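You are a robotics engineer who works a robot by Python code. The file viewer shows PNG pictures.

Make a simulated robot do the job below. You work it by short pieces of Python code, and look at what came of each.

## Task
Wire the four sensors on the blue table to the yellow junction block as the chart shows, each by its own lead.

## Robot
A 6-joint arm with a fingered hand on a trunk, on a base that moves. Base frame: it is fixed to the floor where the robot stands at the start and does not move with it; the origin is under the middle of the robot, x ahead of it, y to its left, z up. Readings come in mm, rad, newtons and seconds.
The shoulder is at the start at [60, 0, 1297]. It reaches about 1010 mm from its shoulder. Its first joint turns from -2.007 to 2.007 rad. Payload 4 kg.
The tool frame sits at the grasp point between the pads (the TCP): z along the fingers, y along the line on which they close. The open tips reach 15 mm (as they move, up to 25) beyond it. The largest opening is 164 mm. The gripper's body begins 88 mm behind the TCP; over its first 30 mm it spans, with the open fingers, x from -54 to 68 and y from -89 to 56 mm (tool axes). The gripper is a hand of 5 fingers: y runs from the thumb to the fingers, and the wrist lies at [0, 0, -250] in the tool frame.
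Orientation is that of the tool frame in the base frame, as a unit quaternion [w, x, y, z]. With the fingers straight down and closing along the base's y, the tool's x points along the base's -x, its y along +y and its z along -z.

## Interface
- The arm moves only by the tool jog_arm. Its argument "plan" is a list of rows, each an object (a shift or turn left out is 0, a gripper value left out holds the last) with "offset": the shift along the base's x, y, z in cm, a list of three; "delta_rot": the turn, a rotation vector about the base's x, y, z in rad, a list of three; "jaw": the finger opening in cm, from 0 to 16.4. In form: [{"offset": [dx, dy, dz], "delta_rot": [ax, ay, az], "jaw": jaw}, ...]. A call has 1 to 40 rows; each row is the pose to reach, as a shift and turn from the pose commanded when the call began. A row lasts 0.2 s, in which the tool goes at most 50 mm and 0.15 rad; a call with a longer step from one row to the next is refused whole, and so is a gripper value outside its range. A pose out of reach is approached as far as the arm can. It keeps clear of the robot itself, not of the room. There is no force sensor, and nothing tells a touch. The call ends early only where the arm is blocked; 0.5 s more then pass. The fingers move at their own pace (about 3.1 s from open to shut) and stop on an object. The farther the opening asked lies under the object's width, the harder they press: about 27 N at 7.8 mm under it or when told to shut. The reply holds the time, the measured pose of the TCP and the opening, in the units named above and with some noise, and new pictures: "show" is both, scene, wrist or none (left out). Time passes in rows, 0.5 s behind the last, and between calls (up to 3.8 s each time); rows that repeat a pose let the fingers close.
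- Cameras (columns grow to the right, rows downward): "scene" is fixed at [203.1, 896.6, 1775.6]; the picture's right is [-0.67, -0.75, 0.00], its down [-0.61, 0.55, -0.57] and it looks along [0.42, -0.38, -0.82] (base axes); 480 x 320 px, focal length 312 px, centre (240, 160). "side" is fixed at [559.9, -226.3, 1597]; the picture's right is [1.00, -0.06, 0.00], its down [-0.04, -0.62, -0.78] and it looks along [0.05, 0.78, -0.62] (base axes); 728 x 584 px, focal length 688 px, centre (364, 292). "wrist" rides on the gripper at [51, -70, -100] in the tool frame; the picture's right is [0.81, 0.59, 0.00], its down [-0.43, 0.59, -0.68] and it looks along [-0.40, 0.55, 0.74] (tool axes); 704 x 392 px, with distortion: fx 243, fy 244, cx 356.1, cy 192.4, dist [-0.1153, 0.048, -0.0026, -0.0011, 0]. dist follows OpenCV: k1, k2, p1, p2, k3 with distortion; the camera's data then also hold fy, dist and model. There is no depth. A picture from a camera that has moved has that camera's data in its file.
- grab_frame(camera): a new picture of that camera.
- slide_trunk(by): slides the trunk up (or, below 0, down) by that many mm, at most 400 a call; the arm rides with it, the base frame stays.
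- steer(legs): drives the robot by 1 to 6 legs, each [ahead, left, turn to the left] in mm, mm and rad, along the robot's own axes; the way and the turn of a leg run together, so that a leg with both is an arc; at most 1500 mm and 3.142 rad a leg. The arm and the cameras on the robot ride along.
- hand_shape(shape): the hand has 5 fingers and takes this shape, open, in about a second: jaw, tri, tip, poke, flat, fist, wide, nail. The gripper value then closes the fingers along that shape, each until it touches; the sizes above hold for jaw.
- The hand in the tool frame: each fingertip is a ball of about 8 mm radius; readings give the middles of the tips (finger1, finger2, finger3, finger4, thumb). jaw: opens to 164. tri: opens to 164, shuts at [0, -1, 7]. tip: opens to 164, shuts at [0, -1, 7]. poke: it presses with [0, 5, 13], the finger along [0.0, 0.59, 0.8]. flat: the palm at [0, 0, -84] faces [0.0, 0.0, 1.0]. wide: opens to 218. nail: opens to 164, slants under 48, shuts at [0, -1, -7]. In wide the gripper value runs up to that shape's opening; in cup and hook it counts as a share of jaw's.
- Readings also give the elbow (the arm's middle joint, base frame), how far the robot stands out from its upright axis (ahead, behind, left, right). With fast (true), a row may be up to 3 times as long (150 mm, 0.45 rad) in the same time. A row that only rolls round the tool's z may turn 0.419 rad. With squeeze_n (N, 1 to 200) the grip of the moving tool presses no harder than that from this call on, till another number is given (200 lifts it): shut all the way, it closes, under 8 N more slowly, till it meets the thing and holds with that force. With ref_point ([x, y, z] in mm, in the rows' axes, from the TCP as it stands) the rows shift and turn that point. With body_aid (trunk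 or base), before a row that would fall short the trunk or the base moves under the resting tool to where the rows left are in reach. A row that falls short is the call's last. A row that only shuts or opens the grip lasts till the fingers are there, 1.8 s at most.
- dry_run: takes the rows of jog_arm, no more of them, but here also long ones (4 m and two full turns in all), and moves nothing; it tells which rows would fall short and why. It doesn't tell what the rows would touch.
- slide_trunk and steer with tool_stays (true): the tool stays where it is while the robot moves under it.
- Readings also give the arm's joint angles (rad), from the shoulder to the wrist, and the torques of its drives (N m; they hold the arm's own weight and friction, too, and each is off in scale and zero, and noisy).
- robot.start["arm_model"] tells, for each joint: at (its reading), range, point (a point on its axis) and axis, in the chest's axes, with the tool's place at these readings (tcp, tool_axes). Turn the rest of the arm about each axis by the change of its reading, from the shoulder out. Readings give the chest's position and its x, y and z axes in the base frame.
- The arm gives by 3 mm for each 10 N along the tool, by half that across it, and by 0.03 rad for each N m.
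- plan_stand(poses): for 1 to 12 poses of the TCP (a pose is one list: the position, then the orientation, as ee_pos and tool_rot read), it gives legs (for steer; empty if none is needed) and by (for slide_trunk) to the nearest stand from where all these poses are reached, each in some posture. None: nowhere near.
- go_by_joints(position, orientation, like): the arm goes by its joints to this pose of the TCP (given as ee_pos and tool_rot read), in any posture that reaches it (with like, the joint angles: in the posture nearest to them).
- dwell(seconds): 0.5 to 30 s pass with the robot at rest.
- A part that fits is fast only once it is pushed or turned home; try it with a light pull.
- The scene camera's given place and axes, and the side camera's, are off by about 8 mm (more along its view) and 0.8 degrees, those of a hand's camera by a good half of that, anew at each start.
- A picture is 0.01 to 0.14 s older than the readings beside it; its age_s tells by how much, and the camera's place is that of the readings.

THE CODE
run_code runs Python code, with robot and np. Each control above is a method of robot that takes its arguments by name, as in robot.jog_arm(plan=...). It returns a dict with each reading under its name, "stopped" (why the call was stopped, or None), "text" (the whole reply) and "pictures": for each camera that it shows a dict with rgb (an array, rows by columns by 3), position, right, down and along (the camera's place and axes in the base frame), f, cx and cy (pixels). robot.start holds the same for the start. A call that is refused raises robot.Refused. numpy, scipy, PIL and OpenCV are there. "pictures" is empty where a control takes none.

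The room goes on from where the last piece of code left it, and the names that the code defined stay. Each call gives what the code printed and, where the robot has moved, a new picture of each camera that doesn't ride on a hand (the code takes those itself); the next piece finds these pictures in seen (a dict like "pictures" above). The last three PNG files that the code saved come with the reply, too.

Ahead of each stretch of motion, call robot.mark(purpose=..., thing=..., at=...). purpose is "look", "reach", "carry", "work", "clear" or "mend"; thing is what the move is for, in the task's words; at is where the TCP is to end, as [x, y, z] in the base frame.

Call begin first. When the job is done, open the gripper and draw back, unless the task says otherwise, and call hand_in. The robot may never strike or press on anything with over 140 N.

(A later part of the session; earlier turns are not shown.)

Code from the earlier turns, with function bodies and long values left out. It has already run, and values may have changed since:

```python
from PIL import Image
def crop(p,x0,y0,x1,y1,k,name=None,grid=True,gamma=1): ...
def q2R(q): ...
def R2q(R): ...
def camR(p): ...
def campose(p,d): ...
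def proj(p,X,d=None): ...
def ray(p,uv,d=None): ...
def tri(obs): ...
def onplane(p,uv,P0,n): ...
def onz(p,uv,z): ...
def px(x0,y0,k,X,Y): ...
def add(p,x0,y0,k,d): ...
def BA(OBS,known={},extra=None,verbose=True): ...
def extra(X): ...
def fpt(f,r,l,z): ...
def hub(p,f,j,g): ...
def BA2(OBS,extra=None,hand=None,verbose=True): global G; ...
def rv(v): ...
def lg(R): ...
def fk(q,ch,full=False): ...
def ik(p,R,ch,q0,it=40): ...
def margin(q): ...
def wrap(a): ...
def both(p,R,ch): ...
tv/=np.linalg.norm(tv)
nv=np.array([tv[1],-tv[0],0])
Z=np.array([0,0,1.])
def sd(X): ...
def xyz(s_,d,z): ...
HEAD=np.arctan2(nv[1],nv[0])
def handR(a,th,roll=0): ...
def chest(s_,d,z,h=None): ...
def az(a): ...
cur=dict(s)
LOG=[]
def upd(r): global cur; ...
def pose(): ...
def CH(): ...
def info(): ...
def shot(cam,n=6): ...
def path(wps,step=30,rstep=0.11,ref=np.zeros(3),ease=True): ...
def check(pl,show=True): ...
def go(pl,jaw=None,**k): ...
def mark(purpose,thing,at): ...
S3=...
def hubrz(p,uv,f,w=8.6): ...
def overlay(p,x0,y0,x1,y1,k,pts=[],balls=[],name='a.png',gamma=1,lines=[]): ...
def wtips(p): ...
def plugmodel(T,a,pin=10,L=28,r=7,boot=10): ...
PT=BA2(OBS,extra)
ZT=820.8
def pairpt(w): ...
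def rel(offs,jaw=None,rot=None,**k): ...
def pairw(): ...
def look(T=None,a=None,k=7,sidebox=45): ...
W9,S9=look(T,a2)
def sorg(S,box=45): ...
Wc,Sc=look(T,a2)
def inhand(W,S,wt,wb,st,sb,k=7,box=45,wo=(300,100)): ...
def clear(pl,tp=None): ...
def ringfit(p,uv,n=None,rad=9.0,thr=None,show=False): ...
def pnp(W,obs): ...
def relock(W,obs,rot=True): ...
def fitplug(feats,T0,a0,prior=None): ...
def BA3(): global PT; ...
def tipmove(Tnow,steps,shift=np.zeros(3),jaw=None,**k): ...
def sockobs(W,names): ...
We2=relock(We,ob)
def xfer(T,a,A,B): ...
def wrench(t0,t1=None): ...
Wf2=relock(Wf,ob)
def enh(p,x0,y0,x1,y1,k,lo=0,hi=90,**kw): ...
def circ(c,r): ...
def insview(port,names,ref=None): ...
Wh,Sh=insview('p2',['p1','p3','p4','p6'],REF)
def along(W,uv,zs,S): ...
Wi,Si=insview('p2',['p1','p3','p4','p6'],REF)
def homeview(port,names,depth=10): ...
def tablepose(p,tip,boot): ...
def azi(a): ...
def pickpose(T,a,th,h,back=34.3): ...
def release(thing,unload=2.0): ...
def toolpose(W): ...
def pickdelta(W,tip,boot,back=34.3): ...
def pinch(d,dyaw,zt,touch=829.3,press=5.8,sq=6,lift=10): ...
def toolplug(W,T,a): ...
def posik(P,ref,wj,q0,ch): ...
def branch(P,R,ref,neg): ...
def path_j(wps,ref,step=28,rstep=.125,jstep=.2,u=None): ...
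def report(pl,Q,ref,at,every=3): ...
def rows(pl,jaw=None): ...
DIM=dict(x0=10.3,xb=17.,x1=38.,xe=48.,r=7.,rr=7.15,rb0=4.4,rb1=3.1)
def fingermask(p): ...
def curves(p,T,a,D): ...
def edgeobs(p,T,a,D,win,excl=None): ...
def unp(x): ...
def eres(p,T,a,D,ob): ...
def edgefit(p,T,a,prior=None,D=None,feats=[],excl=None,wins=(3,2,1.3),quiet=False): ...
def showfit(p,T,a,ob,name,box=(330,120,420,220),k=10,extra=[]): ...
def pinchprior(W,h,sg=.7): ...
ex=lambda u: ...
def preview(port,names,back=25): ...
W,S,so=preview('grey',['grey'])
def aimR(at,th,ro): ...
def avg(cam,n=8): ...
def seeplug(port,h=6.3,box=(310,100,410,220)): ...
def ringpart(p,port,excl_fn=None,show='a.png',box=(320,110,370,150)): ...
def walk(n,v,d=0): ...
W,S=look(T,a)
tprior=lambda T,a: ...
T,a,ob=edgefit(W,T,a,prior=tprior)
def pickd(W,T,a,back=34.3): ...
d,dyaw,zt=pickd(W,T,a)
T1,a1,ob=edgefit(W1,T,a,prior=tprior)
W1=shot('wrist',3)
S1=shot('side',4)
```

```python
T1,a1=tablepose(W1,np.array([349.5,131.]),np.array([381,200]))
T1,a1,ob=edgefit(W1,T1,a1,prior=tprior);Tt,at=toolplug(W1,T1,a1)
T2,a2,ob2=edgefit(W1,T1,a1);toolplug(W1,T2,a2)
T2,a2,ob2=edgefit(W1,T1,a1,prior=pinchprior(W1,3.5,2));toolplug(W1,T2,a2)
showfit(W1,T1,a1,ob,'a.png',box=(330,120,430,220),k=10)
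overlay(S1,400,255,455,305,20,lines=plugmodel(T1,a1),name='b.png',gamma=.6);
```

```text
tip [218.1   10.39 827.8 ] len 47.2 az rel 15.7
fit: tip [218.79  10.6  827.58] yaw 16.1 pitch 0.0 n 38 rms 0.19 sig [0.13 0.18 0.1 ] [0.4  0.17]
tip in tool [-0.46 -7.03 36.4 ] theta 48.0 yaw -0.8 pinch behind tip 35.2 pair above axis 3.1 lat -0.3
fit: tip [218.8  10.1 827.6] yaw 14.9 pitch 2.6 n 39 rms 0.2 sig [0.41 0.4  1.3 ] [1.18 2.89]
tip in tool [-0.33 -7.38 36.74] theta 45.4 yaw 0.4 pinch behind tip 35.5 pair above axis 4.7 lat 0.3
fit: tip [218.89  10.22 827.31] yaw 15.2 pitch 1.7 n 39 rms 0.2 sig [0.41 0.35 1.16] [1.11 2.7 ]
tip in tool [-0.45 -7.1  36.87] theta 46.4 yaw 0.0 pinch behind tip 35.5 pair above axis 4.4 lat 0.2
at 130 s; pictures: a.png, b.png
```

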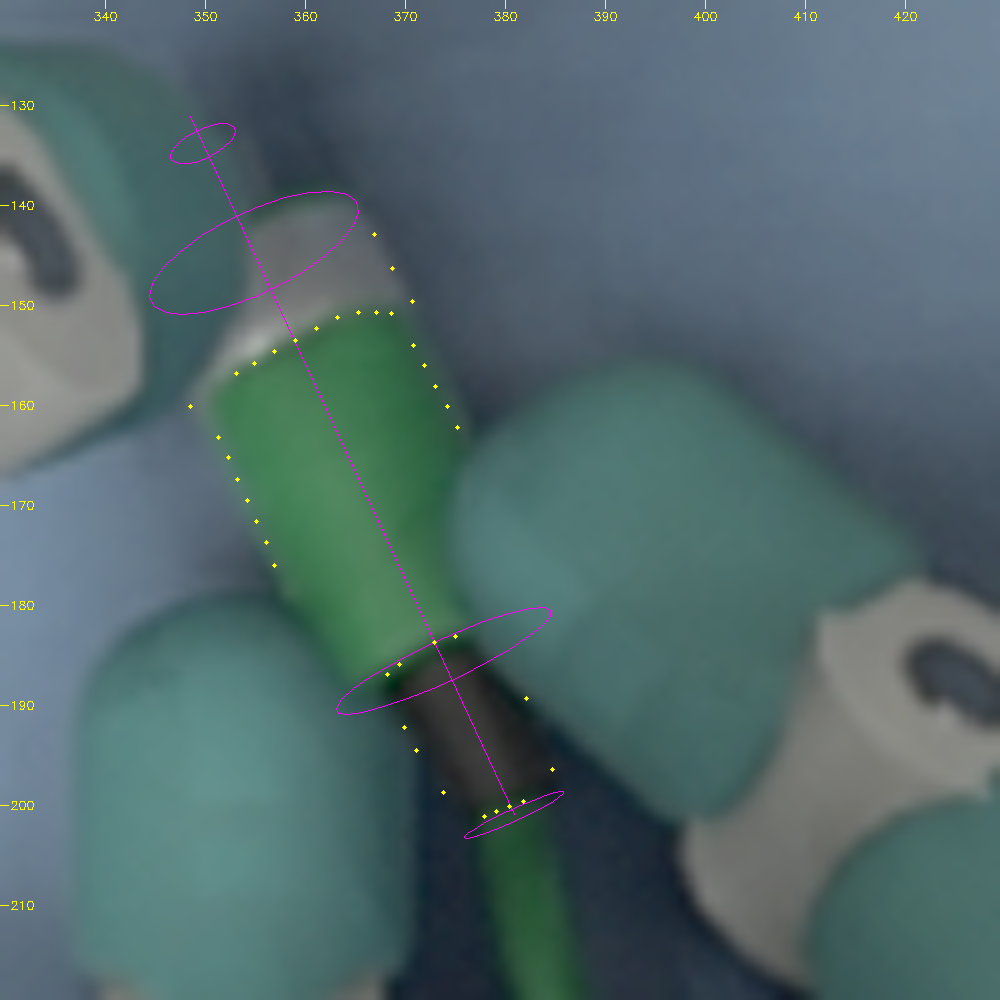

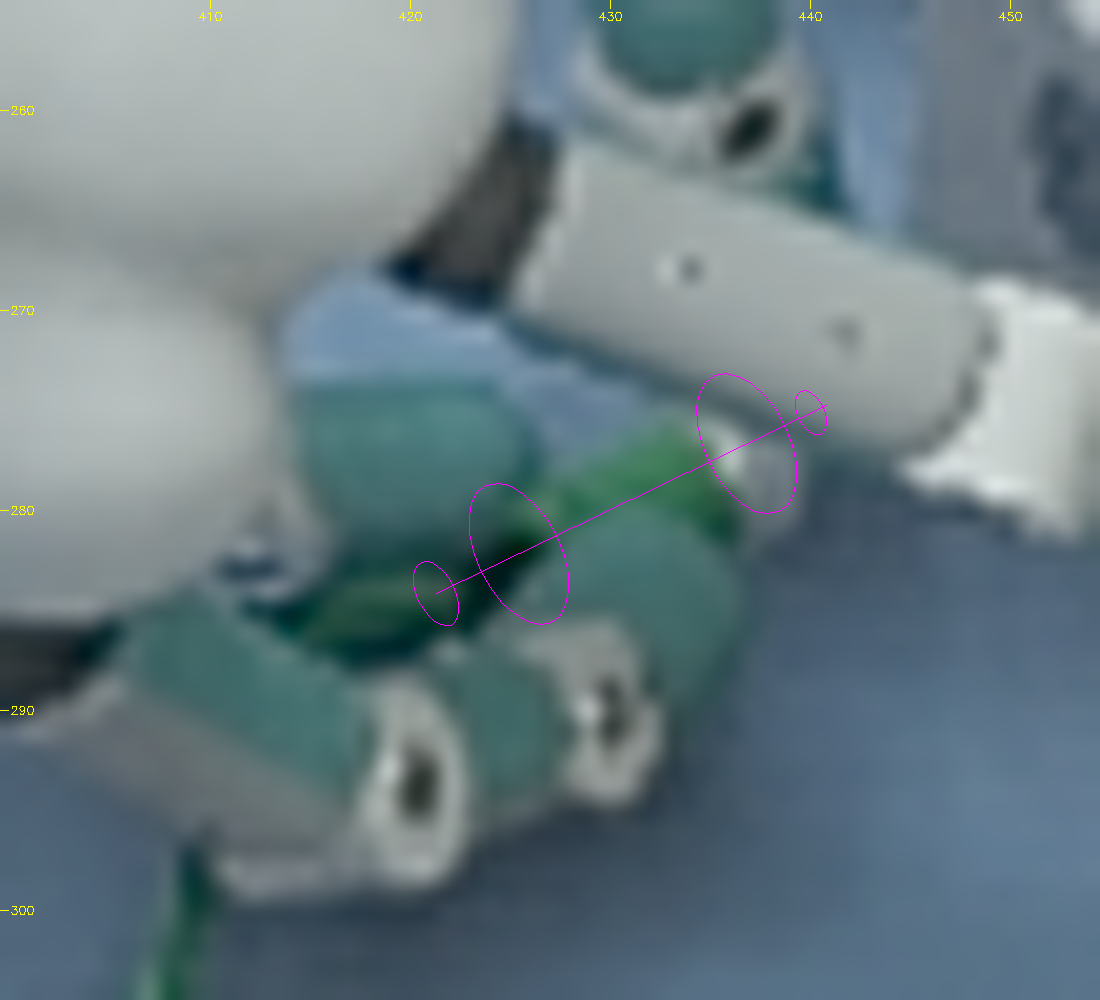

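```python
REF=(T1,a1,W1)
tgt=PT['grey']-14*nv+1.2*Z;D=tgt-T1;w=Z*wrap(HEAD-azi(a1));Dh=D*[1,1,0];Dz=D*[0,0,1]
u=np.array([0,0,.08,.25,.5,.75,.92,1]);v=np.array([.08,.25,.45,.65,.82,.93,.98,1])
mark('carry','green lead plug to STOP EYE socket',pose()[0]+D)
tipmove(T1,[(Dh*x+Dz*y,w*x) for x,y in zip(u,v)])
W0=shot('wrist',3);S=shot('side',4);ob=sockobs(W0,['grey','black'])
if 'grey' not in ob: ob['grey']=ringpart(W0,'grey')
W=relock(W0,ob)
T0,a0=xfer(*REF,W);print('pred',sd(T0)-sd(PT['grey']))
T,a,ob=edgefit(W,T0,a0,prior=pinchprior(W,3.1,1));print(sd(T)-sd(PT['grey']));toolplug(W,T,a)
showfit(W,T0,a0,ob,'a.png',box=(320,95,420,220),k=8,extra=[circ(PT['grey'],3),circ(PT['grey'],9)])
overlay(S,so[0],so[1],so[0]+55,so[1]+44,20,pts=[PT['grey']],lines=plugmodel(T0,a0)+[circ(PT['grey'],9)],name='b.png',gamma=.7);
```

```text
t 132.3 stopped None tcp [749.1 759.8 882.9] sd [198.92  43.33 882.9 ] w 16.3 q [-37.  67.   0.  87.  62. -31. 149.] 
 tips [[112.5, -37.0, -10.4], [11.2, 13.9, 6.6], [-10.6, 13.0, 6.8], [-112.4, -35.7, -10.3], [-0.6, -15.6, 6.1]] 
 torq [-1.07, -27.77, 0.77, -7.6, -0.32, -0.97, -0.11]
grey [337.7  113.49] 9.13 0.09 | black [224.2  201.37] 8.48 0.76 | 
relock [-0.12 -0.47 -0.29 -0.34  0.13 -0.07] 0.0020188949937391953
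pred [-1.6  14.6   0.37]
fit: tip [197.79  11.03 865.5 ] yaw -3.0 pitch 5.6 n 40 rms 0.09 sig [0.2  0.64 1.67] [1.15 2.87]
[-2.54 13.93  2.52]
tip in tool [ 0.47 -9.09 35.46] theta 42.1 yaw 1.9 pinch behind tip 36.0 pair above axis 6.2 lat 1.0
at 132 s; pictures: scene, side, a.png, b.png
```

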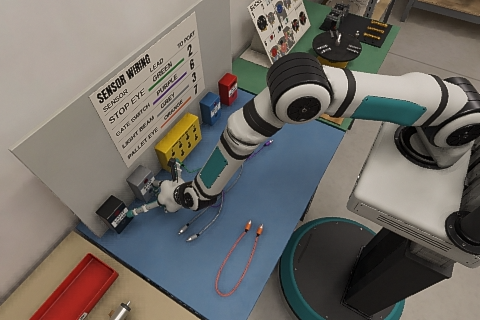

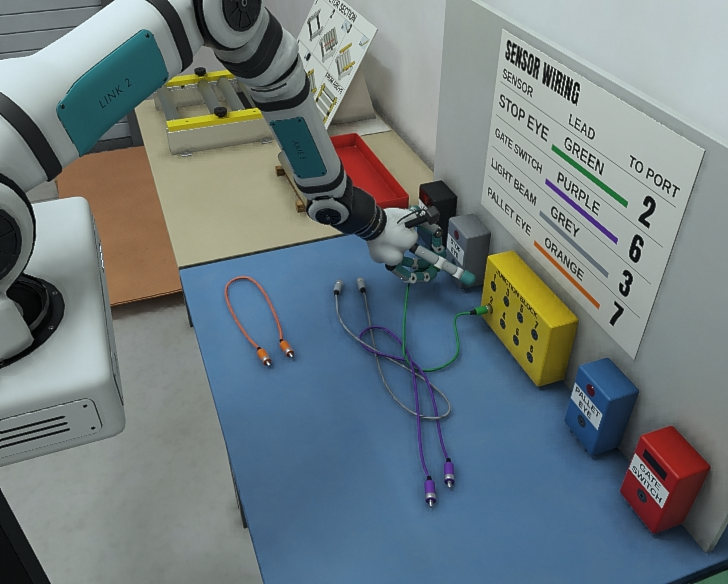

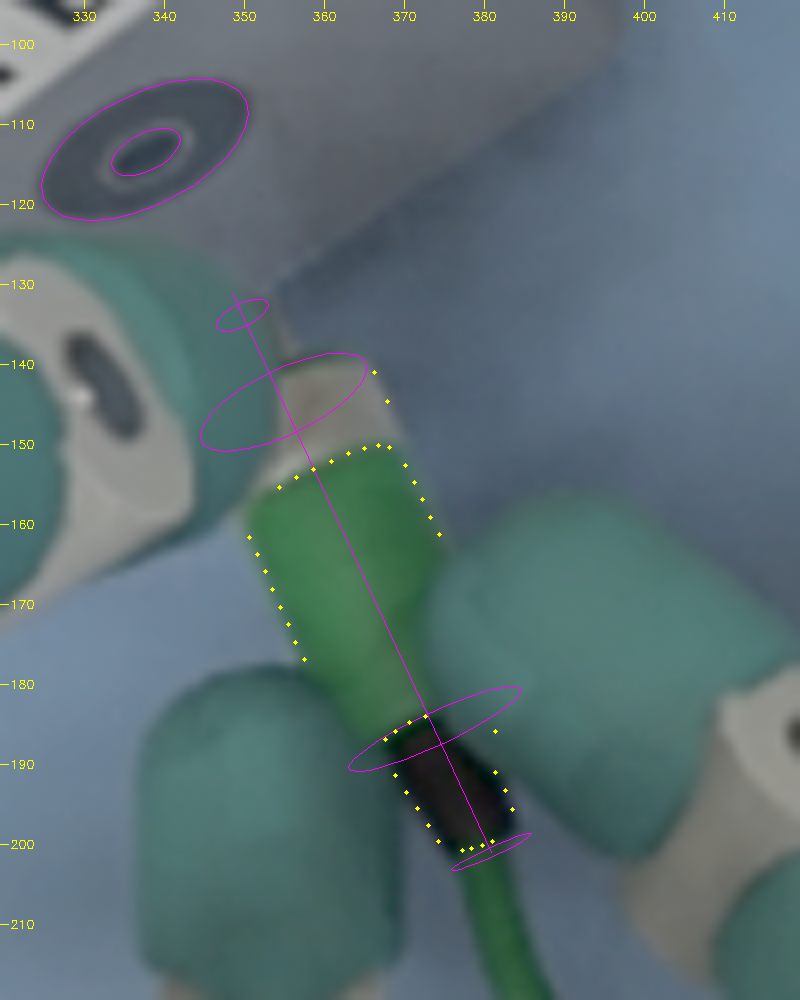

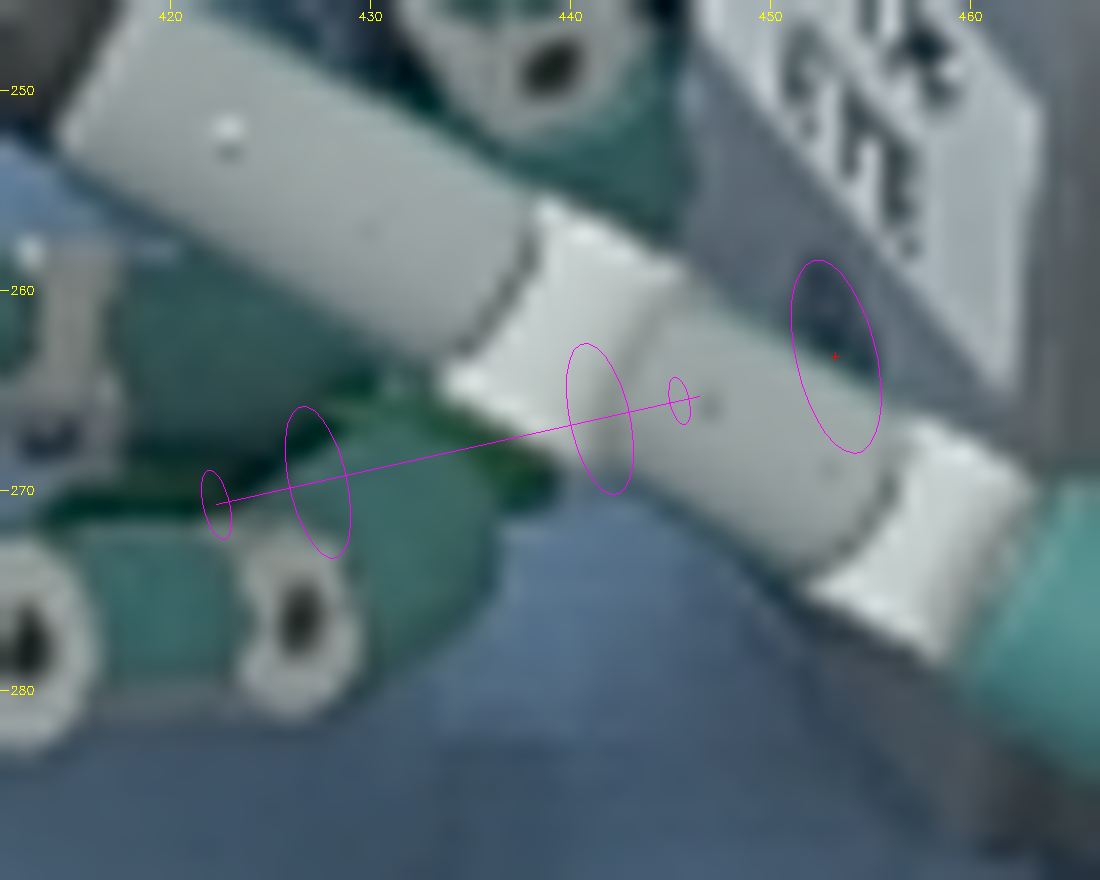

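```python
Tn=PT['grey']-2.5*tv-14.1*nv+2.6*Z;REF=(Tn,rv(Z*np.radians(-2))@rv(-tv*np.radians(4))@nv,W);print(REF[1])
tq0=np.array(cur['joint torques']);w=Z*np.radians(2.3)+tv*np.radians(2.2);c=2.5*tv-2.6*Z
mark('work','green lead plug into STOP EYE socket',pose()[0]+17*nv+c)
tipmove(Tn,[(c*.5+3*nv,w*.5),(c+8*nv,w),(c+12*nv,w),(c+15*nv,w),(c+17.3*nv,w)],shift=toolpose(W)[0]-pose()[0]);wrench(tq0)
def seeplug(port,h=5,box=(315,105,415,220)):
    W0=shot('wrist',3);S=shot('side',3)
    W=relock(W0,{port:ringpart(W0,port)})
    T0,a0=xfer(*REF,W);print('pred',sd(T0)-sd(PT[port]))
    T,a,ob=edgefit(W,T0,a0,prior=pinchprior(W,h,1.));print(sd(T)-sd(PT[port]));toolplug(W,T,a)
    showfit(W,T,a,ob,'a.png',box=box,k=9,extra=[circ(PT[port],3),circ(PT[port],9)])
    u,v=proj(S,PT[port]-15*nv).astype(int)
    overlay(S,u-28,v-20,u+27,v+24,20,pts=[PT[port]],lines=plugmodel(T,a)+[circ(PT[port],9)],name='b.png',gamma=.7)
    return W,S,T,a
W,S,T,a=seeplug('grey')
```

```text
[0.96 0.26 0.07]
t 133.8 stopped None tcp [764.1 766.1 880.9] sd [200.58  27.14 880.9 ] w 16.3 q [-35.  67.   0.  85.  64. -26. 144.] 
 tips [[112.5, -37.0, -10.4], [11.2, 13.9, 6.6], [-10.9, 14.2, 6.7], [-112.4, -35.7, -10.3], [-0.6, -15.6, 6.1]] 
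 torq [1.36, -29.5, 0.69, -10.2, -0.45, -1.59, -0.12]
force by hand: push 6.9 left 0.2 up -2.3
ring shift (np.float64(5.100906054178874), np.float64(-0.10000000000001741), np.float64(1.0999999999999783), np.int64(36))
relock [ 0.57 -0.19  0.08 -0.08 -0.33 -0.17] 0.002024318910486045
pred [ 0.39 -0.86 -0.02]
fit: tip [200.39  -2.9  866.06] yaw -0.4 pitch 7.6 n 40 rms 0.17 sig [0.12 0.72 1.87] [1.02 2.6 ]
[ 0.06 -0.    3.08]
tip in tool [  0.75 -10.64  32.49] theta 37.8 yaw 1.7 pinch behind tip 35.4 pair above axis 5.3 lat 0.5
at 134 s; pictures: scene, side, a.png, b.png
```

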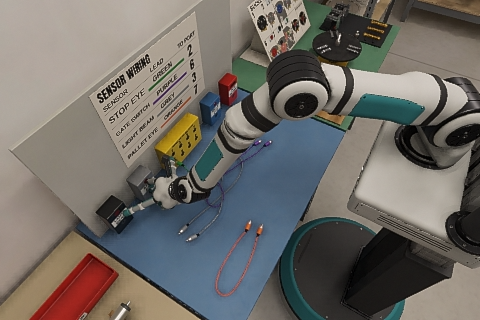

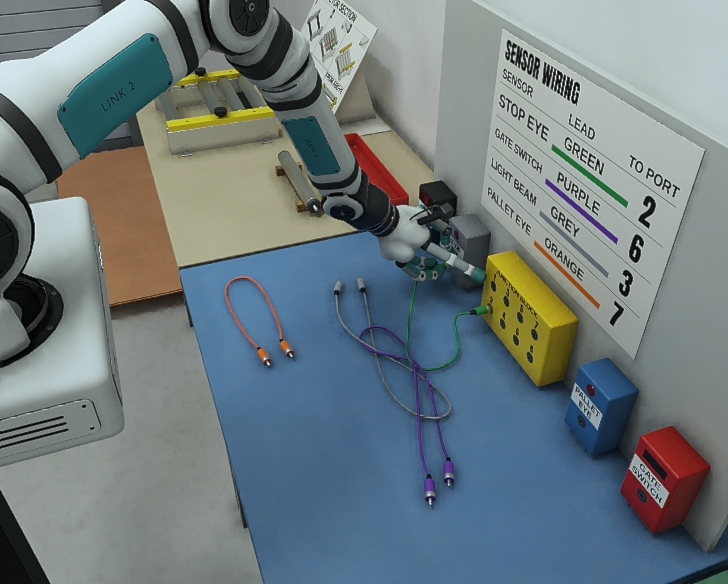

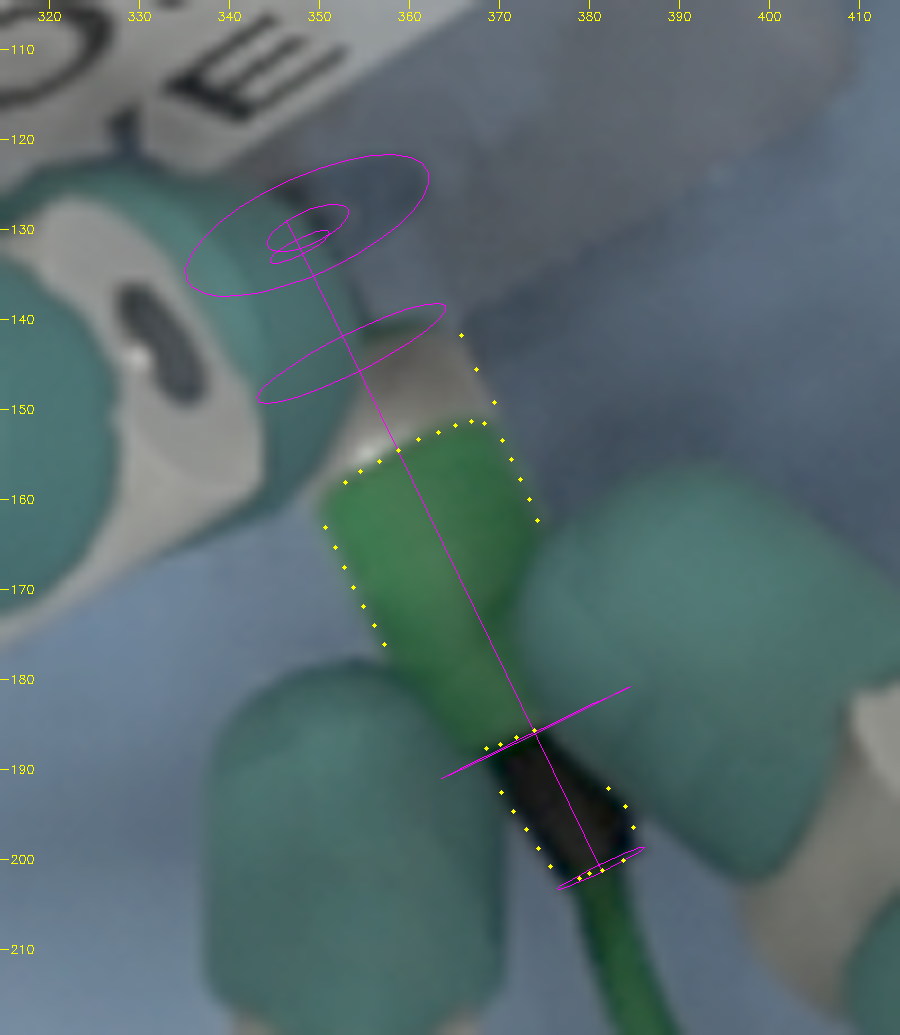

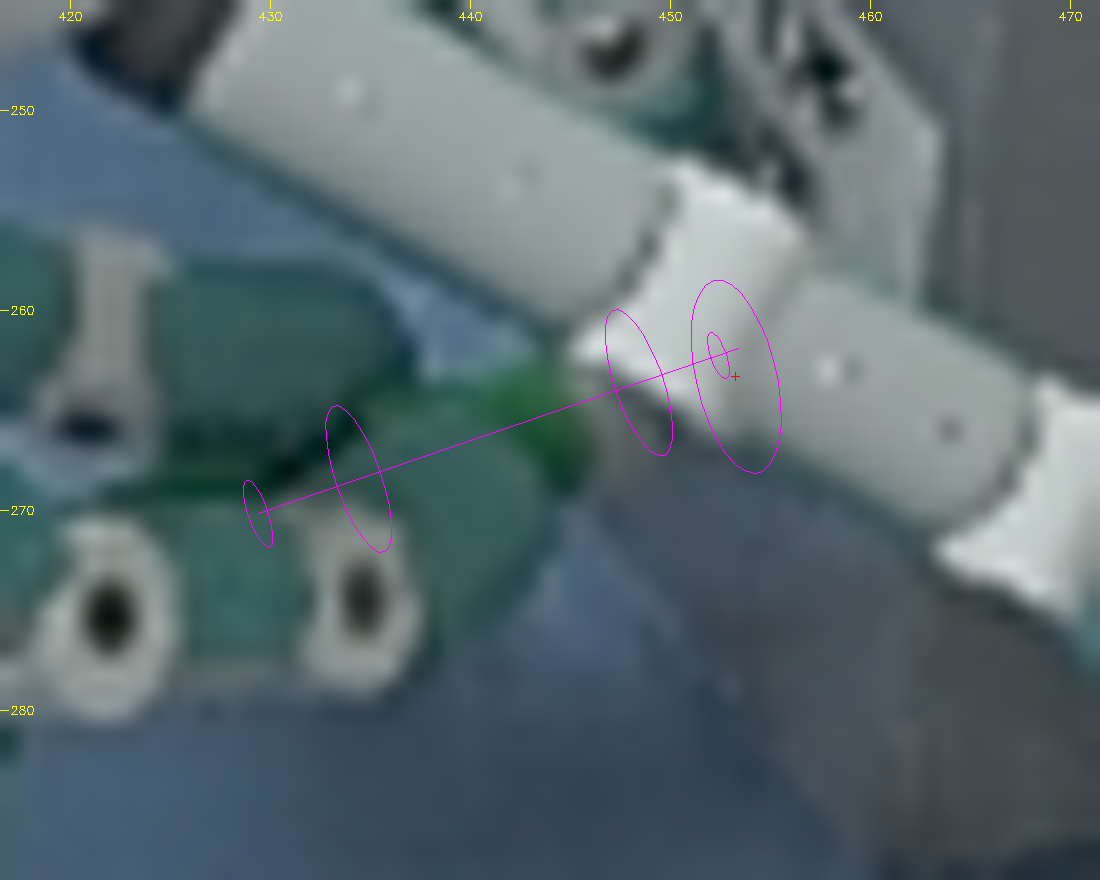

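```python
for nm,P_ in [('S3',S3),('S9',S9),('Sc',Sc)]:
    o=[]
    for n in ['grey','black','p2','p1','p6','p7','blue','red']:
        uv=proj(P_,PT[n]);u2,r_,e_=ringfit(P_,uv);o.append((n,(u2-uv).round(2).tolist(),round(r_,1),round(e_,2)))
    print(nm,o)
print('pair',sd(pairw())-sd(PT['grey']),sd(toolpose(W)[0]+toolpose(W)[1]@((W['tips'][1]+W['tips'][2])/2))-sd(PT['grey']))
S=shot('side',8)
c1=overlay(S,425,252,460,276,30,lines=plugmodel(PT['grey'],nv)+[circ(PT['grey']-18.2*nv,6.8)],balls=[(t,8) for t in wtips(S)[1:3]],name='a.png',gamma=.7)
crop(S,425,252,460,276,30,name='b.png',gamma=.7)
overlay(S3,435,250,470,274,30,lines=[circ(PT['grey'],9),circ(PT['grey'],3)],name='c.png',gamma=.7);
```

```text
S3 [('grey', [0.22, -0.53], np.float64(9.1), np.float64(0.38)), ('black', [0.09, 0.05], np.float64(8.3), np.float64(0.74)), ('p2', [0.15, 0.02], np.float64(8.9), np.float64(0.23)), ('p1', [0.05, 0.14], np.float64(8.7), np.float64(0.2)), ('p6', [0.0, -0.05], np.float64(8.8), np.float64(0.13)), ('p7', [-0.09, -0.05], np.float64(8.9), np.float64(0.14)), ('blue', [0.16, 0.19], np.float64(9.0), np.float64(0.08)), ('red', [0.02, 0.13], np.float64(8.8), np.float64(0.06))]
S9 [('grey', [0.04, -0.25], np.float64(8.9), np.float64(0.15)), ('black', [-0.05, -0.72], np.float64(9.0), np.float64(0.23)), ('p2', [0.15, 0.01], np.float64(8.9), np.float64(0.2)), ('p1', [0.05, 0.13], np.float64(8.7), np.float64(0.21)), ('p6', [-0.0, -0.05], np.float64(8.8), np.float64(0.11)), ('p7', [-0.09, -0.04], np.float64(8.9), np.float64(0.16)), ('blue', [0.15, 0.19], np.float64(9.0), np.float64(0.06)), ('red', [0.03, 0.12], np.float64(8.9), np.float64(0.05))]
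Sc [('grey', [0.03, -0.24], np.float64(8.9), np.float64(0.12)), ('black', [-0.05, -0.75], np.float64(8.9), np.float64(0.23)), ('p2', [0.15, 0.01], np.float64(8.9), np.float64(0.21)), ('p1', [0.06, 0.13], np.float64(8.7), np.float64(0.2)), ('p6', [0.0, -0.06], np.float64(8.8), np.float64(0.15)), ('p7', [-0.08, -0.04], np.float64(8.9), np.float64(0.13)), ('blue', [0.16, 0.19], np.float64(9.0), np.float64(0.07)), ('red', [0.02, 0.12], np.float64(8.8), np.float64(0.06))]
pair [-0.06 35.17  3.24] [-0.21 35.74  3.63]
at 134 s; pictures: a.png, b.png, c.png
```

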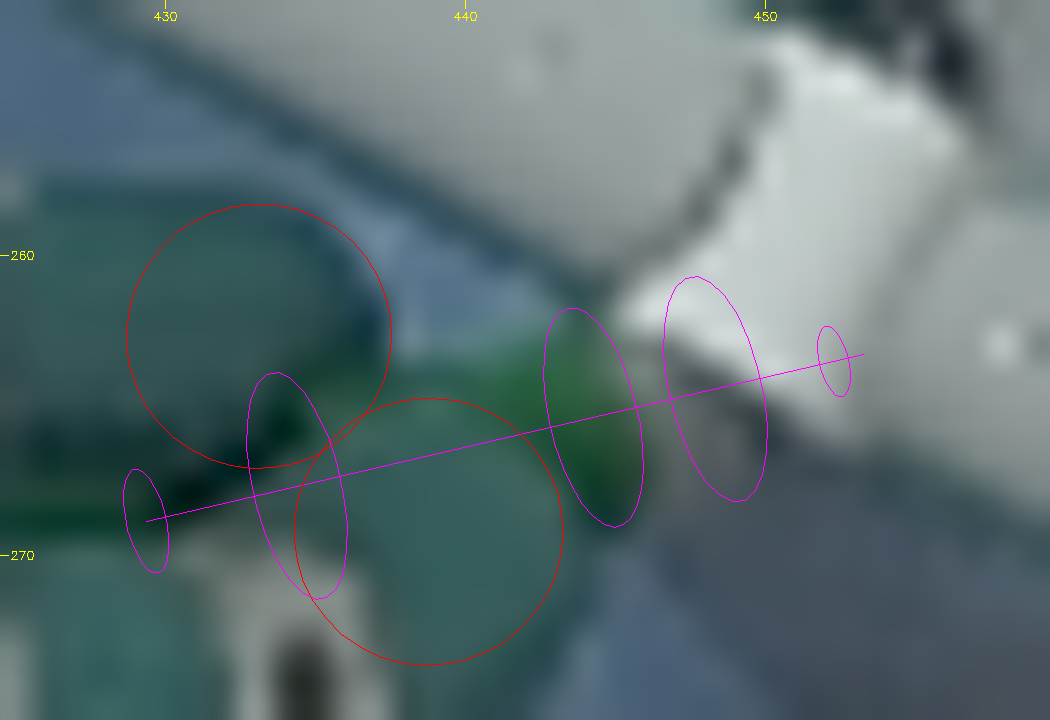

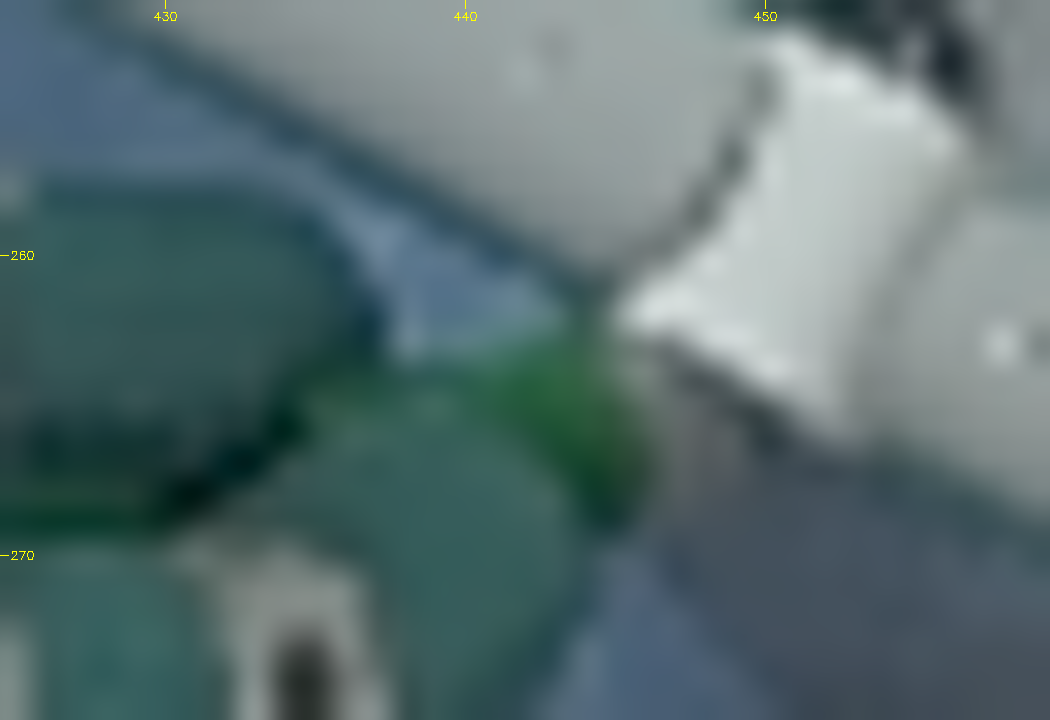

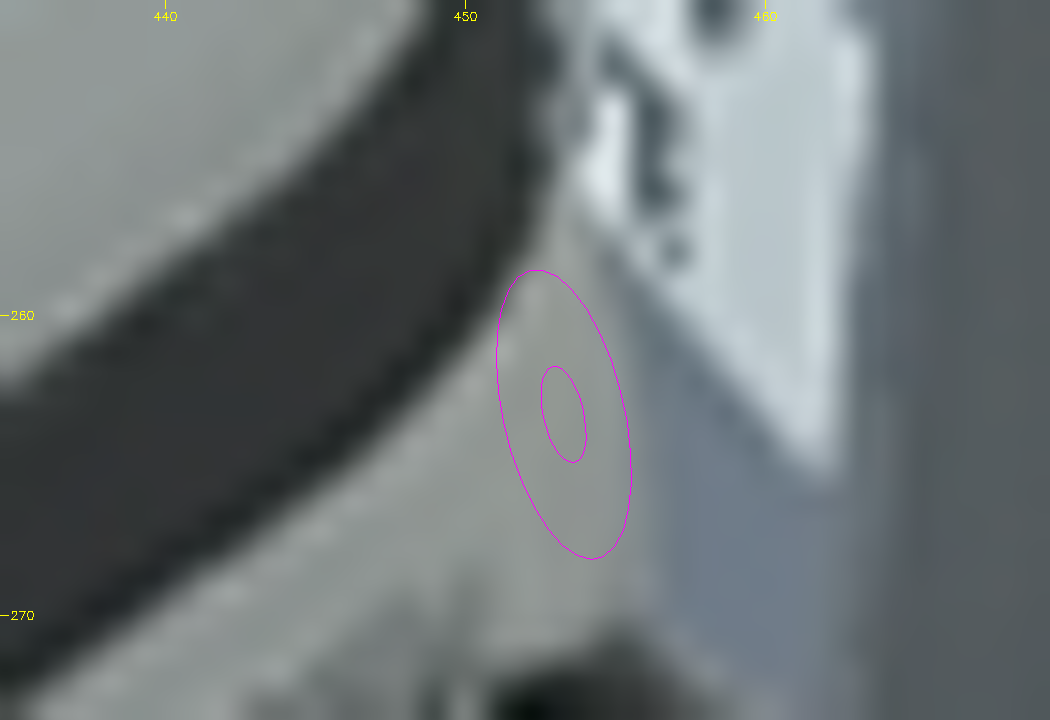

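```python
sv=cur
for i in range(17,22):
    cur=LOG[i];print(i,sd(pairw())-sd(PT['p2']),end=' ');wrench(LOG[17]['joint torques'])
for i in range(24,30):
    cur=LOG[i];print(i,sd(pose()[0])-sd(PT['p2']),end=' ');wrench(LOG[24]['joint torques'])
cur=sv
ims=[]
for nm,P_ in [('We2',We2),('Wf2',Wf2),('Wh',Wh),('Wi',Wi)]:
    try:
        V=relock(P_,sockobs(P_,['p1','p3','p4','p6','p5','p7','p8']))
        e,R=toolpose(V);m=e+R@((V['tips'][1]+V['tips'][2])/2)
        T_,a_,ob=edgefit(V,m+33*nv-5*Z,nv,prior=pinchprior(V,5,1),wins=(5,3,2,1.3));print(nm,sd(T_)-sd(PT['p2']));toolplug(V,T_,a_)
        ims.append(overlay(V,330,120,400,215,7,lines=plugmodel(T_,a_)+[circ(PT['p2'],3),circ(PT['p2'],9)],name=None,gamma=.6))
    except Exception as e_: print(nm,e_)
Image.fromarray(np.hstack(ims)).save('a.png')
```

```text
17 [-0.88 34.42  4.04] force by hand: push 0.0 left 0.0 up 0.0
18 [ 0.12 29.39  3.72] force by hand: push 9.0 left 0.5 up -1.7
19 [ 0.93 29.3   2.75] force by hand: push 15.2 left 1.3 up -2.0
20 [ 0.37 29.78  7.1 ] force by hand: push 6.2 left -1.2 up 4.5
21 [-5.05 26.29 11.54] force by hand: push 11.5 left 12.6 up -8.0
24 [ 1.77 27.7   3.77] force by hand: push 0.0 left 0.0 up 0.0
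25 [ 0.7  25.21  3.27] force by hand: push 11.1 left -0.9 up -3.4
26 [ 0.59 23.46  3.37] force by hand: push 15.9 left -1.9 up -2.8
27 [-0.03 21.77  3.87] force by hand: push 20.4 left -0.1 up -3.2
28 [-0.18 23.7   2.87] force by hand: push -0.2 left -0.8 up 0.3
29 [ 1.99 25.33  4.17] force by hand: push -5.9 left -0.4 up 2.5
p1 [304.6  104.46] 9.1 0.0 | p3 [380.43  46.82] 9.09 0.01 | p4 [413.81  98.34] 9.05 0.05 | p6 [486.07  53.66] 9.11 0.01 | p5 [499.9  -50.58] 8.77 0.5 | p7 [ 348359.12 -425383.15] 6.0 0.0 | p8 [585.18 -10.81] 9.11 0.74 | 
relock [ 0.08 -0.04  0.03  0.01  0.54  0.52] 0.19979221217454327
fit: tip [ 64.38  -1.11 863.87] yaw 0.8 pitch 3.7 n 40 rms 0.15 sig [0.27 0.29 0.69] [0.71 1.83]
We2 [0.86 1.18 0.54]
tip in tool [-0.29 -1.89 35.63] theta 52.4 yaw -0.5 pinch behind tip 32.4 pair above axis 5.0 lat 0.6
p1 [305.47 111.06] 9.06 0.05 | p3 [383.36  52.89] 9.1 0.0 | p4 [416.22 103.18] 9.04 0.06 | p6 [490.01  58.15] 9.13 0.07 | p5 [489.95 -25.53] 8.83 0.75 | p7 [ 1972072.83 -2302383.2 ] 6.54 0.3 | p8 [590.67  -6.49] 8.71 0.45 | 
relock [ 0.08 -0.1   0.03  0.27  0.58  0.96] 0.2089047551813792
fit: tip [ 63.36  -4.91 864.27] yaw -0.9 pitch 5.6 n 36 rms 0.11 sig [0.23 0.38 0.87] [0.81 2.02]
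Wf2 [-0.16 -2.62  0.94]
tip in tool [ 0.72 -2.88 34.5 ] theta 50.1 yaw 1.0 pinch behind tip 31.9 pair above axis 5.3 lat -0.5
p1 [304.96 111.91] 9.03 0.07 | p3 [383.71  52.93] 9.11 0.01 | p4 [416.57 103.05] 9.06 0.05 | p6 [491.1   57.38] 9.13 0.07 | p5 [490.4  -22.72] 7.64 0.53 | p7 [ 2642962.93 -3042654.79] 6.02 0.02 | p8 [593.25  -8.29] 8.63 0.49 | 
relock [ 0.03 -0.12 -0.01  0.52  0.08  0.75] 0.22048626837033683
fit: tip [ 62.19  -4.83 867.53] yaw -3.6 pitch 13.2 n 40 rms 0.13 sig [0.14 0.6  1.37] [0.9  2.19]
Wh [-1.33 -2.53  4.2 ]
tip in tool [ 2.12 -5.97 31.44] theta 42.0 yaw 3.5 pinch behind tip 31.2 pair above axis 5.4 lat -0.6
p1 [312.03 113.24] 9.09 0.09 | p3 [386.58  58.  ] 9.09 0.02 | p4 [420.17 109.47] 9.04 0.05 | p6 [492.    66.14] 9.12 0.02 | p5 [486.68 -15.19] 9.04 0.29 | p7 [ 43108.06 -49051.62] 6.0 0.0 | p8 [590.84   6.31] 9.39 0.59 | 
relock [ 0.08 -0.08  0.03  0.04  0.49  0.86] 0.19876407114247743
fit: tip [ 63.21  -5.9  864.31] yaw -2.2 pitch -0.3 n 40 rms 0.14 sig [0.37 0.3  0.46] [0.64 1.45]
Wi [-0.31 -3.61  0.98]
tip in tool [ 0.96  2.34 36.89] theta 60.3 yaw 2.3 pinch behind tip 32.0 pair above axis 4.7 lat -0.1
at 134 s; pictures: a.png
```

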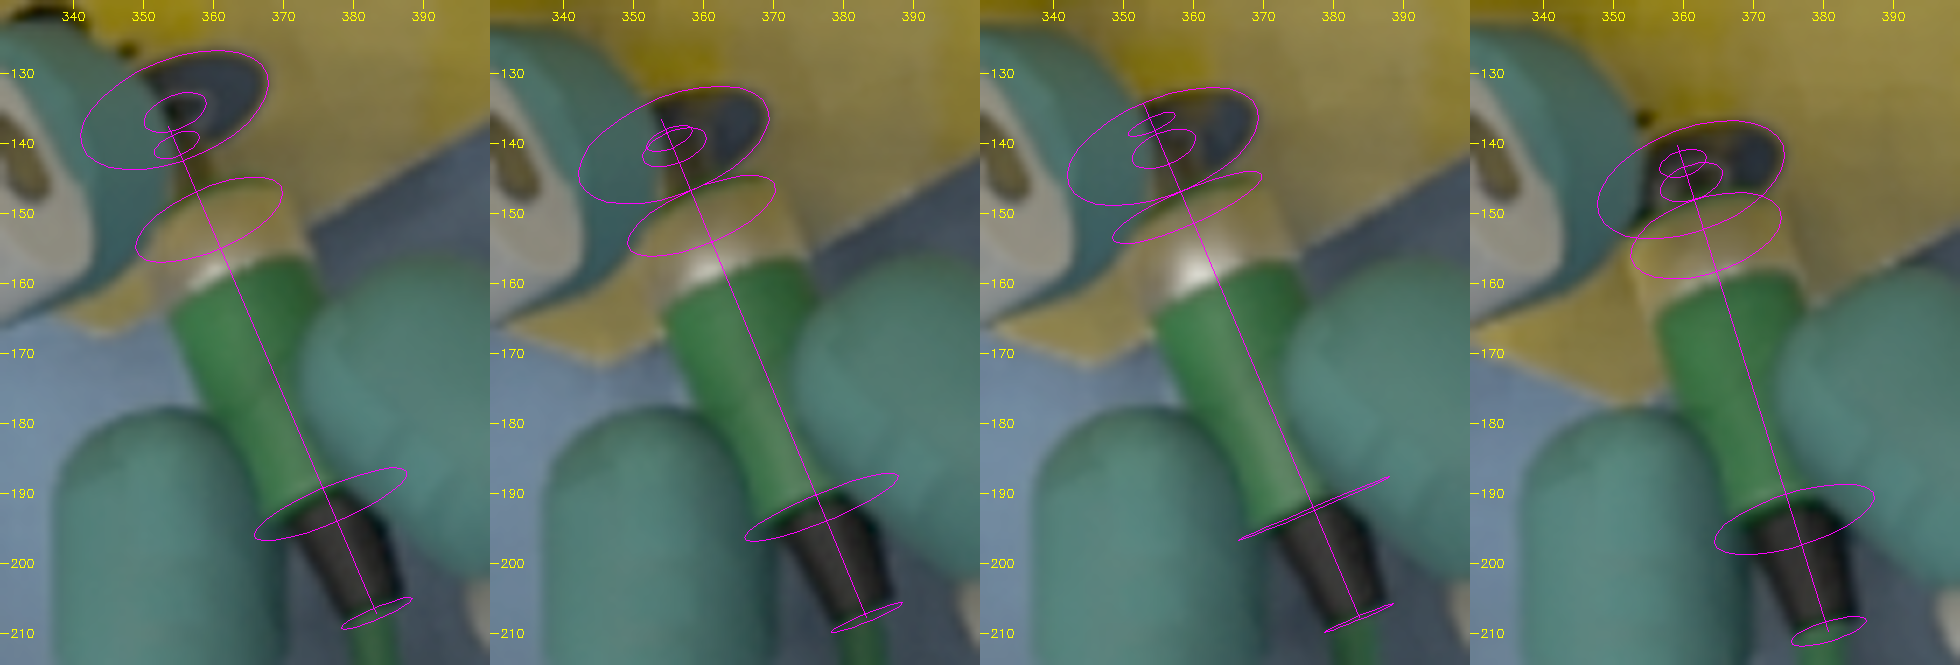

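```python
W=relock(shot('wrist',8),{'grey':proj(W,PT['grey'])})
for pit in (-5,-2,1,4,7):
    pr=lambda T,a,pit=pit:np.r_[pinchprior(W,4.5,.7)(T,a),(np.degrees(np.arcsin(a[2]))-pit)/.1]
    T_,a_,ob=edgefit(W,T,a,prior=pr,quiet=True);r_=eres(W,T_,a_,DIM,ob);cv_=curves(W,T_,a_,DIM);kinds=np.array([cv_[i][2] for i,_,_ in ob])
    print(pit,(sd(T_)-sd(PT['grey'])).round(1),'yaw',np.degrees(wrap(azi(a_)-HEAD)).round(1),{k:r_[kinds==k].round(1).tolist() for k in np.unique(kinds)})
T_,a_,ob=edgefit(W1,T1,a1,prior=tprior,quiet=True);r_=eres(W1,T_,a_,DIM,ob);cv_=curves(W1,T_,a_,DIM);kinds=np.array([cv_[i][2] for i,_,_ in ob])
print('table',{k:r_[kinds==k].round(1).tolist() for k in np.unique(kinds)})
Image.fromarray(np.hstack([crop(P_,340,125,400,215,11,gamma=.6) for P_ in (W1,W)])).save('a.png')
```

```text
relock [ 0.57 -0.19  0.08 -0.08 -0.32 -0.17] 0.0020205834396733735
-5 [ 2.6  0.6 -3.7] yaw 4.4 {np.str_('band'): [-0.3, -0.3, 0.0, 0.3, 0.1, 0.0, -0.2, -0.4, -0.5, -0.1], np.str_('base'): [0.3, 0.8, 1.1, 1.2], np.str_('body'): [0.0, 0.2, 0.2, 0.3, 0.3, 0.1, 0.1, 0.1, 0.0, 0.0, -0.1], np.str_('boot'): [0.9, -0.0, 0.2, -0.1, -0.3, -0.2, -0.2, -0.0], np.str_('end'): [-0.3, -0.2, 0.1, 0.0], np.str_('ring'): [-0.9, -0.8, 0.9, -0.3]}
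-2 [ 2.1  0.2 -2.5] yaw 3.3 {np.str_('band'): [-0.2, -0.2, 0.1, 0.3, 0.1, 0.0, -0.2, -0.3, -0.3, 0.1], np.str_('base'): [0.2, 0.6, 0.8, 1.0], np.str_('body'): [0.1, 0.3, 0.2, 0.3, 0.1, 0.1, 0.1, 0.0, 0.1, 0.0, -0.1, -0.1], np.str_('boot'): [0.9, -0.1, 0.1, -0.1, -0.2, -0.1, -0.1, 0.0], np.str_('end'): [-0.3, -0.3, -0.1, -0.0], np.str_('ring'): [-0.8, -0.7, 1.1, -0.6]}
1 [ 1.6  0.  -1. ] yaw 2.2 {np.str_('band'): [-0.1, -0.1, 0.1, 0.2, 0.1, -0.1, -0.2, -0.2, -0.2, 0.3], np.str_('base'): [0.0, 0.4, 0.6, 0.8], np.str_('body'): [0.2, 0.3, 0.2, 0.3, 0.0, 0.0, 0.0, -0.1, 0.1, 0.0, -0.0, -0.1], np.str_('boot'): [0.9, -0.1, 0.0, -0.1, -0.2, -0.1, -0.1, 0.0], np.str_('end'): [-0.3, -0.3, -0.2, 0.0], np.str_('ring'): [-0.8, -0.6, 1.2, -0.9]}
4 [ 1.  -0.1  0.8] yaw 1.1 {np.str_('band'): [-0.0, 0.1, 0.2, 0.0, -0.1, -0.2, -0.2, -0.0, 0.5], np.str_('base'): [-0.1, 0.3, 0.4, 0.6], np.str_('body'): [0.4, 0.3, 0.2, 0.3, 0.3, -0.1, -0.0, -0.1, 0.1, 0.0, -0.0, -0.1], np.str_('boot'): [0.9, -0.2, -0.1, -0.1, -0.1, -0.1, -0.1, 0.1], np.str_('end'): [-0.3, -0.4, -0.2, 0.0], np.str_('ring'): [-0.7, -0.5]}
7 [ 0.1 -0.   2.8] yaw -0.2 {np.str_('band'): [0.0, 0.1, 0.1, -0.1, -0.2, -0.2, -0.1, 0.1, 0.7], np.str_('base'): [-0.2, 0.2, 0.3, 0.4], np.str_('body'): [0.6, 0.4, 0.3, 0.4, 0.3, -0.1, 0.0, -0.1, 0.1, 0.0, -0.0, -0.1], np.str_('boot'): [1.0, -0.2, -0.2, -0.1, -0.1, -0.1, -0.0, 0.0], np.str_('end'): [-0.2, -0.3, -0.3, 0.1], np.str_('ring'): [-0.5, -0.3, -0.6]}
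table {np.str_('band'): [0.2, 0.3, 0.3, 0.3, 0.0, -0.2, -0.2, 0.1, 0.2], np.str_('base'): [0.3, 0.2, -0.2, 0.1], np.str_('body'): [0.3, 0.2, 0.1, -0.1, -0.1, 0.1, -0.0, 0.0, -0.0, 0.2, 0.1, 0.2], np.str_('boot'): [1.4, 0.1, -0.9, -0.4, -0.3, -0.1, 1.4, 0.0], np.str_('end'): [-0.6, -0.6, -0.4, -0.4], np.str_('ring'): [-0.6, -0.8, -1.2, 1.1]}
at 134 s; pictures: a.png
```

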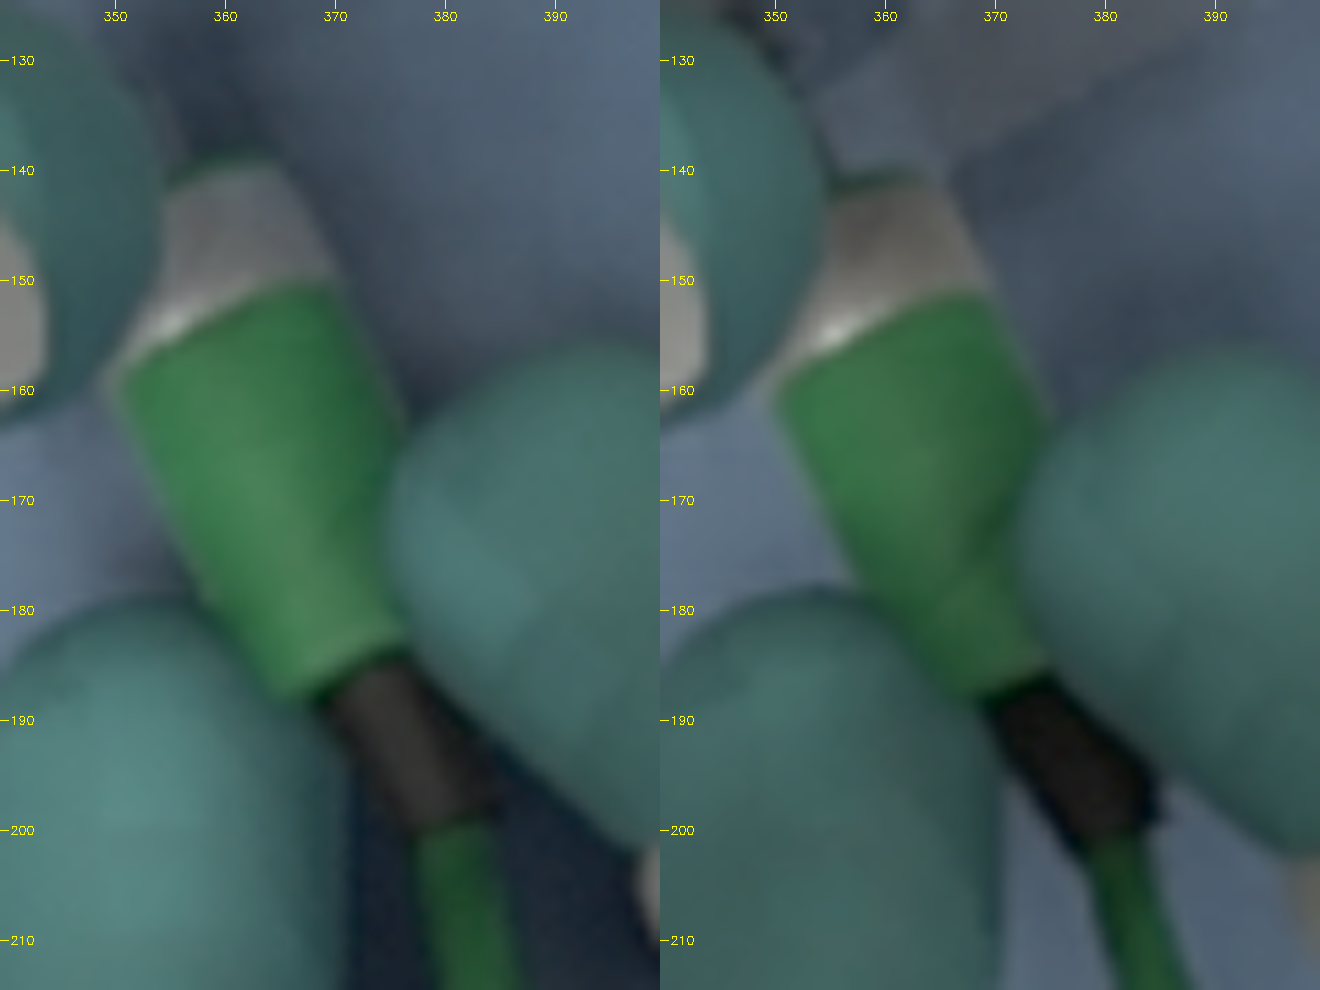

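```python
pr=lambda T,a:np.r_[pinchprior(W,4.5,.7)(T,a),(np.degrees(np.arcsin(a[2]))+2)/.1]
T,a,ob=edgefit(W,T,a,prior=pr);REF=(T,a,W)
w=Z*np.radians(-3)-tv*np.radians(2.2);c=-2.1*tv+2.2*Z
mark('work','green lead plug into STOP EYE socket',pose()[0]+4*nv+c)
tipmove(T,[(-3.8*nv,0*w),(-4.6*nv+c*.6,w*.6),(-4*nv+c,w),(-2*nv+c,w),(0.5*nv+c,w),(2.5*nv+c,w)],shift=toolpose(W)[0]-pose()[0]);wrench(tq0)
def seeplug(port,h=4.5,pit=None,box=(315,105,415,220),names=()):
    W0=shot('wrist',3);S=shot('side',4)
    ob=sockobs(W0,names) if names else {}
    if len(ob)<2: ob[port]=ringpart(W0,port)
    W=relock(W0,ob)
    T0,a0=xfer(*REF,W);print('pred',sd(T0)-sd(PT[port]),'yaw',np.degrees(wrap(azi(a0)-HEAD)).round(1),'pitch',np.degrees(np.arcsin(a0[2])).round(1))
    p0=np.degrees(np.arcsin(a0[2])) if pit is None else pit
    T,a,ob=edgefit(W,T0,a0,prior=lambda T,a:np.r_[pinchprior(W,h,.7)(T,a),(np.degrees(np.arcsin(a[2]))-p0)/.2]);print(sd(T)-sd(PT[port]));toolplug(W,T,a)
    showfit(W,T,a,ob,'a.png',box=box,k=9,extra=[circ(PT[port],3),circ(PT[port],9)])
    u,v=proj(S,T-22*a).astype(int)
    overlay(S,u-21,v-15,u+21,v+15,26,pts=[PT[port]],lines=plugmodel(T,a)+[circ(PT[port],9),circ(T-18.2*a,6.8)],name='b.png',gamma=.7)
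    return W,S,T,a
W,S,T,a=seeplug('grey')
```

```text
fit: tip [202.47  -2.66 860.53] yaw 3.3 pitch -2.0 n 42 rms 0.15 sig [0.1  0.24 0.44] [0.31 0.1 ]
t 135.5 stopped None tcp [765.9 766.  881.8] sd [199.96  25.45 881.8 ] w 16.3 q [-36.  68.   0.  83.  66. -30. 144.] 
 tips [[112.5, -37.0, -10.4], [11.2, 13.9, 6.6], [-10.9, 14.2, 6.7], [-112.4, -35.7, -10.3], [-0.6, -15.6, 6.1]] 
 torq [0.86, -30.13, 0.72, -10.28, -0.58, -1.58, -0.14]
force by hand: push 6.1 left 0.4 up -0.8
ring shift (np.float64(3.9454839517226654), np.float64(-5.0), np.float64(4.899999999999965), np.int64(41))
relock [ 2.17 -3.19 -0.91 -2.02 -1.07 -1.07] 0.010113151991902216
pred [-4.3  -3.66 -0.27] yaw 0.3 pitch 0.1
fit: tip [196.99  -6.94 863.03] yaw 2.1 pitch 0.2 n 38 rms 0.17 sig [0.12 0.24 0.44] [0.32 0.21]
[-3.34 -4.04  0.05]
tip in tool [-2.31 -7.04 36.29] theta 47.4 yaw -3.6 pinch behind tip 36.2 pair above axis 4.5 lat 0.2
at 135 s; pictures: scene, side, a.png, b.png
```

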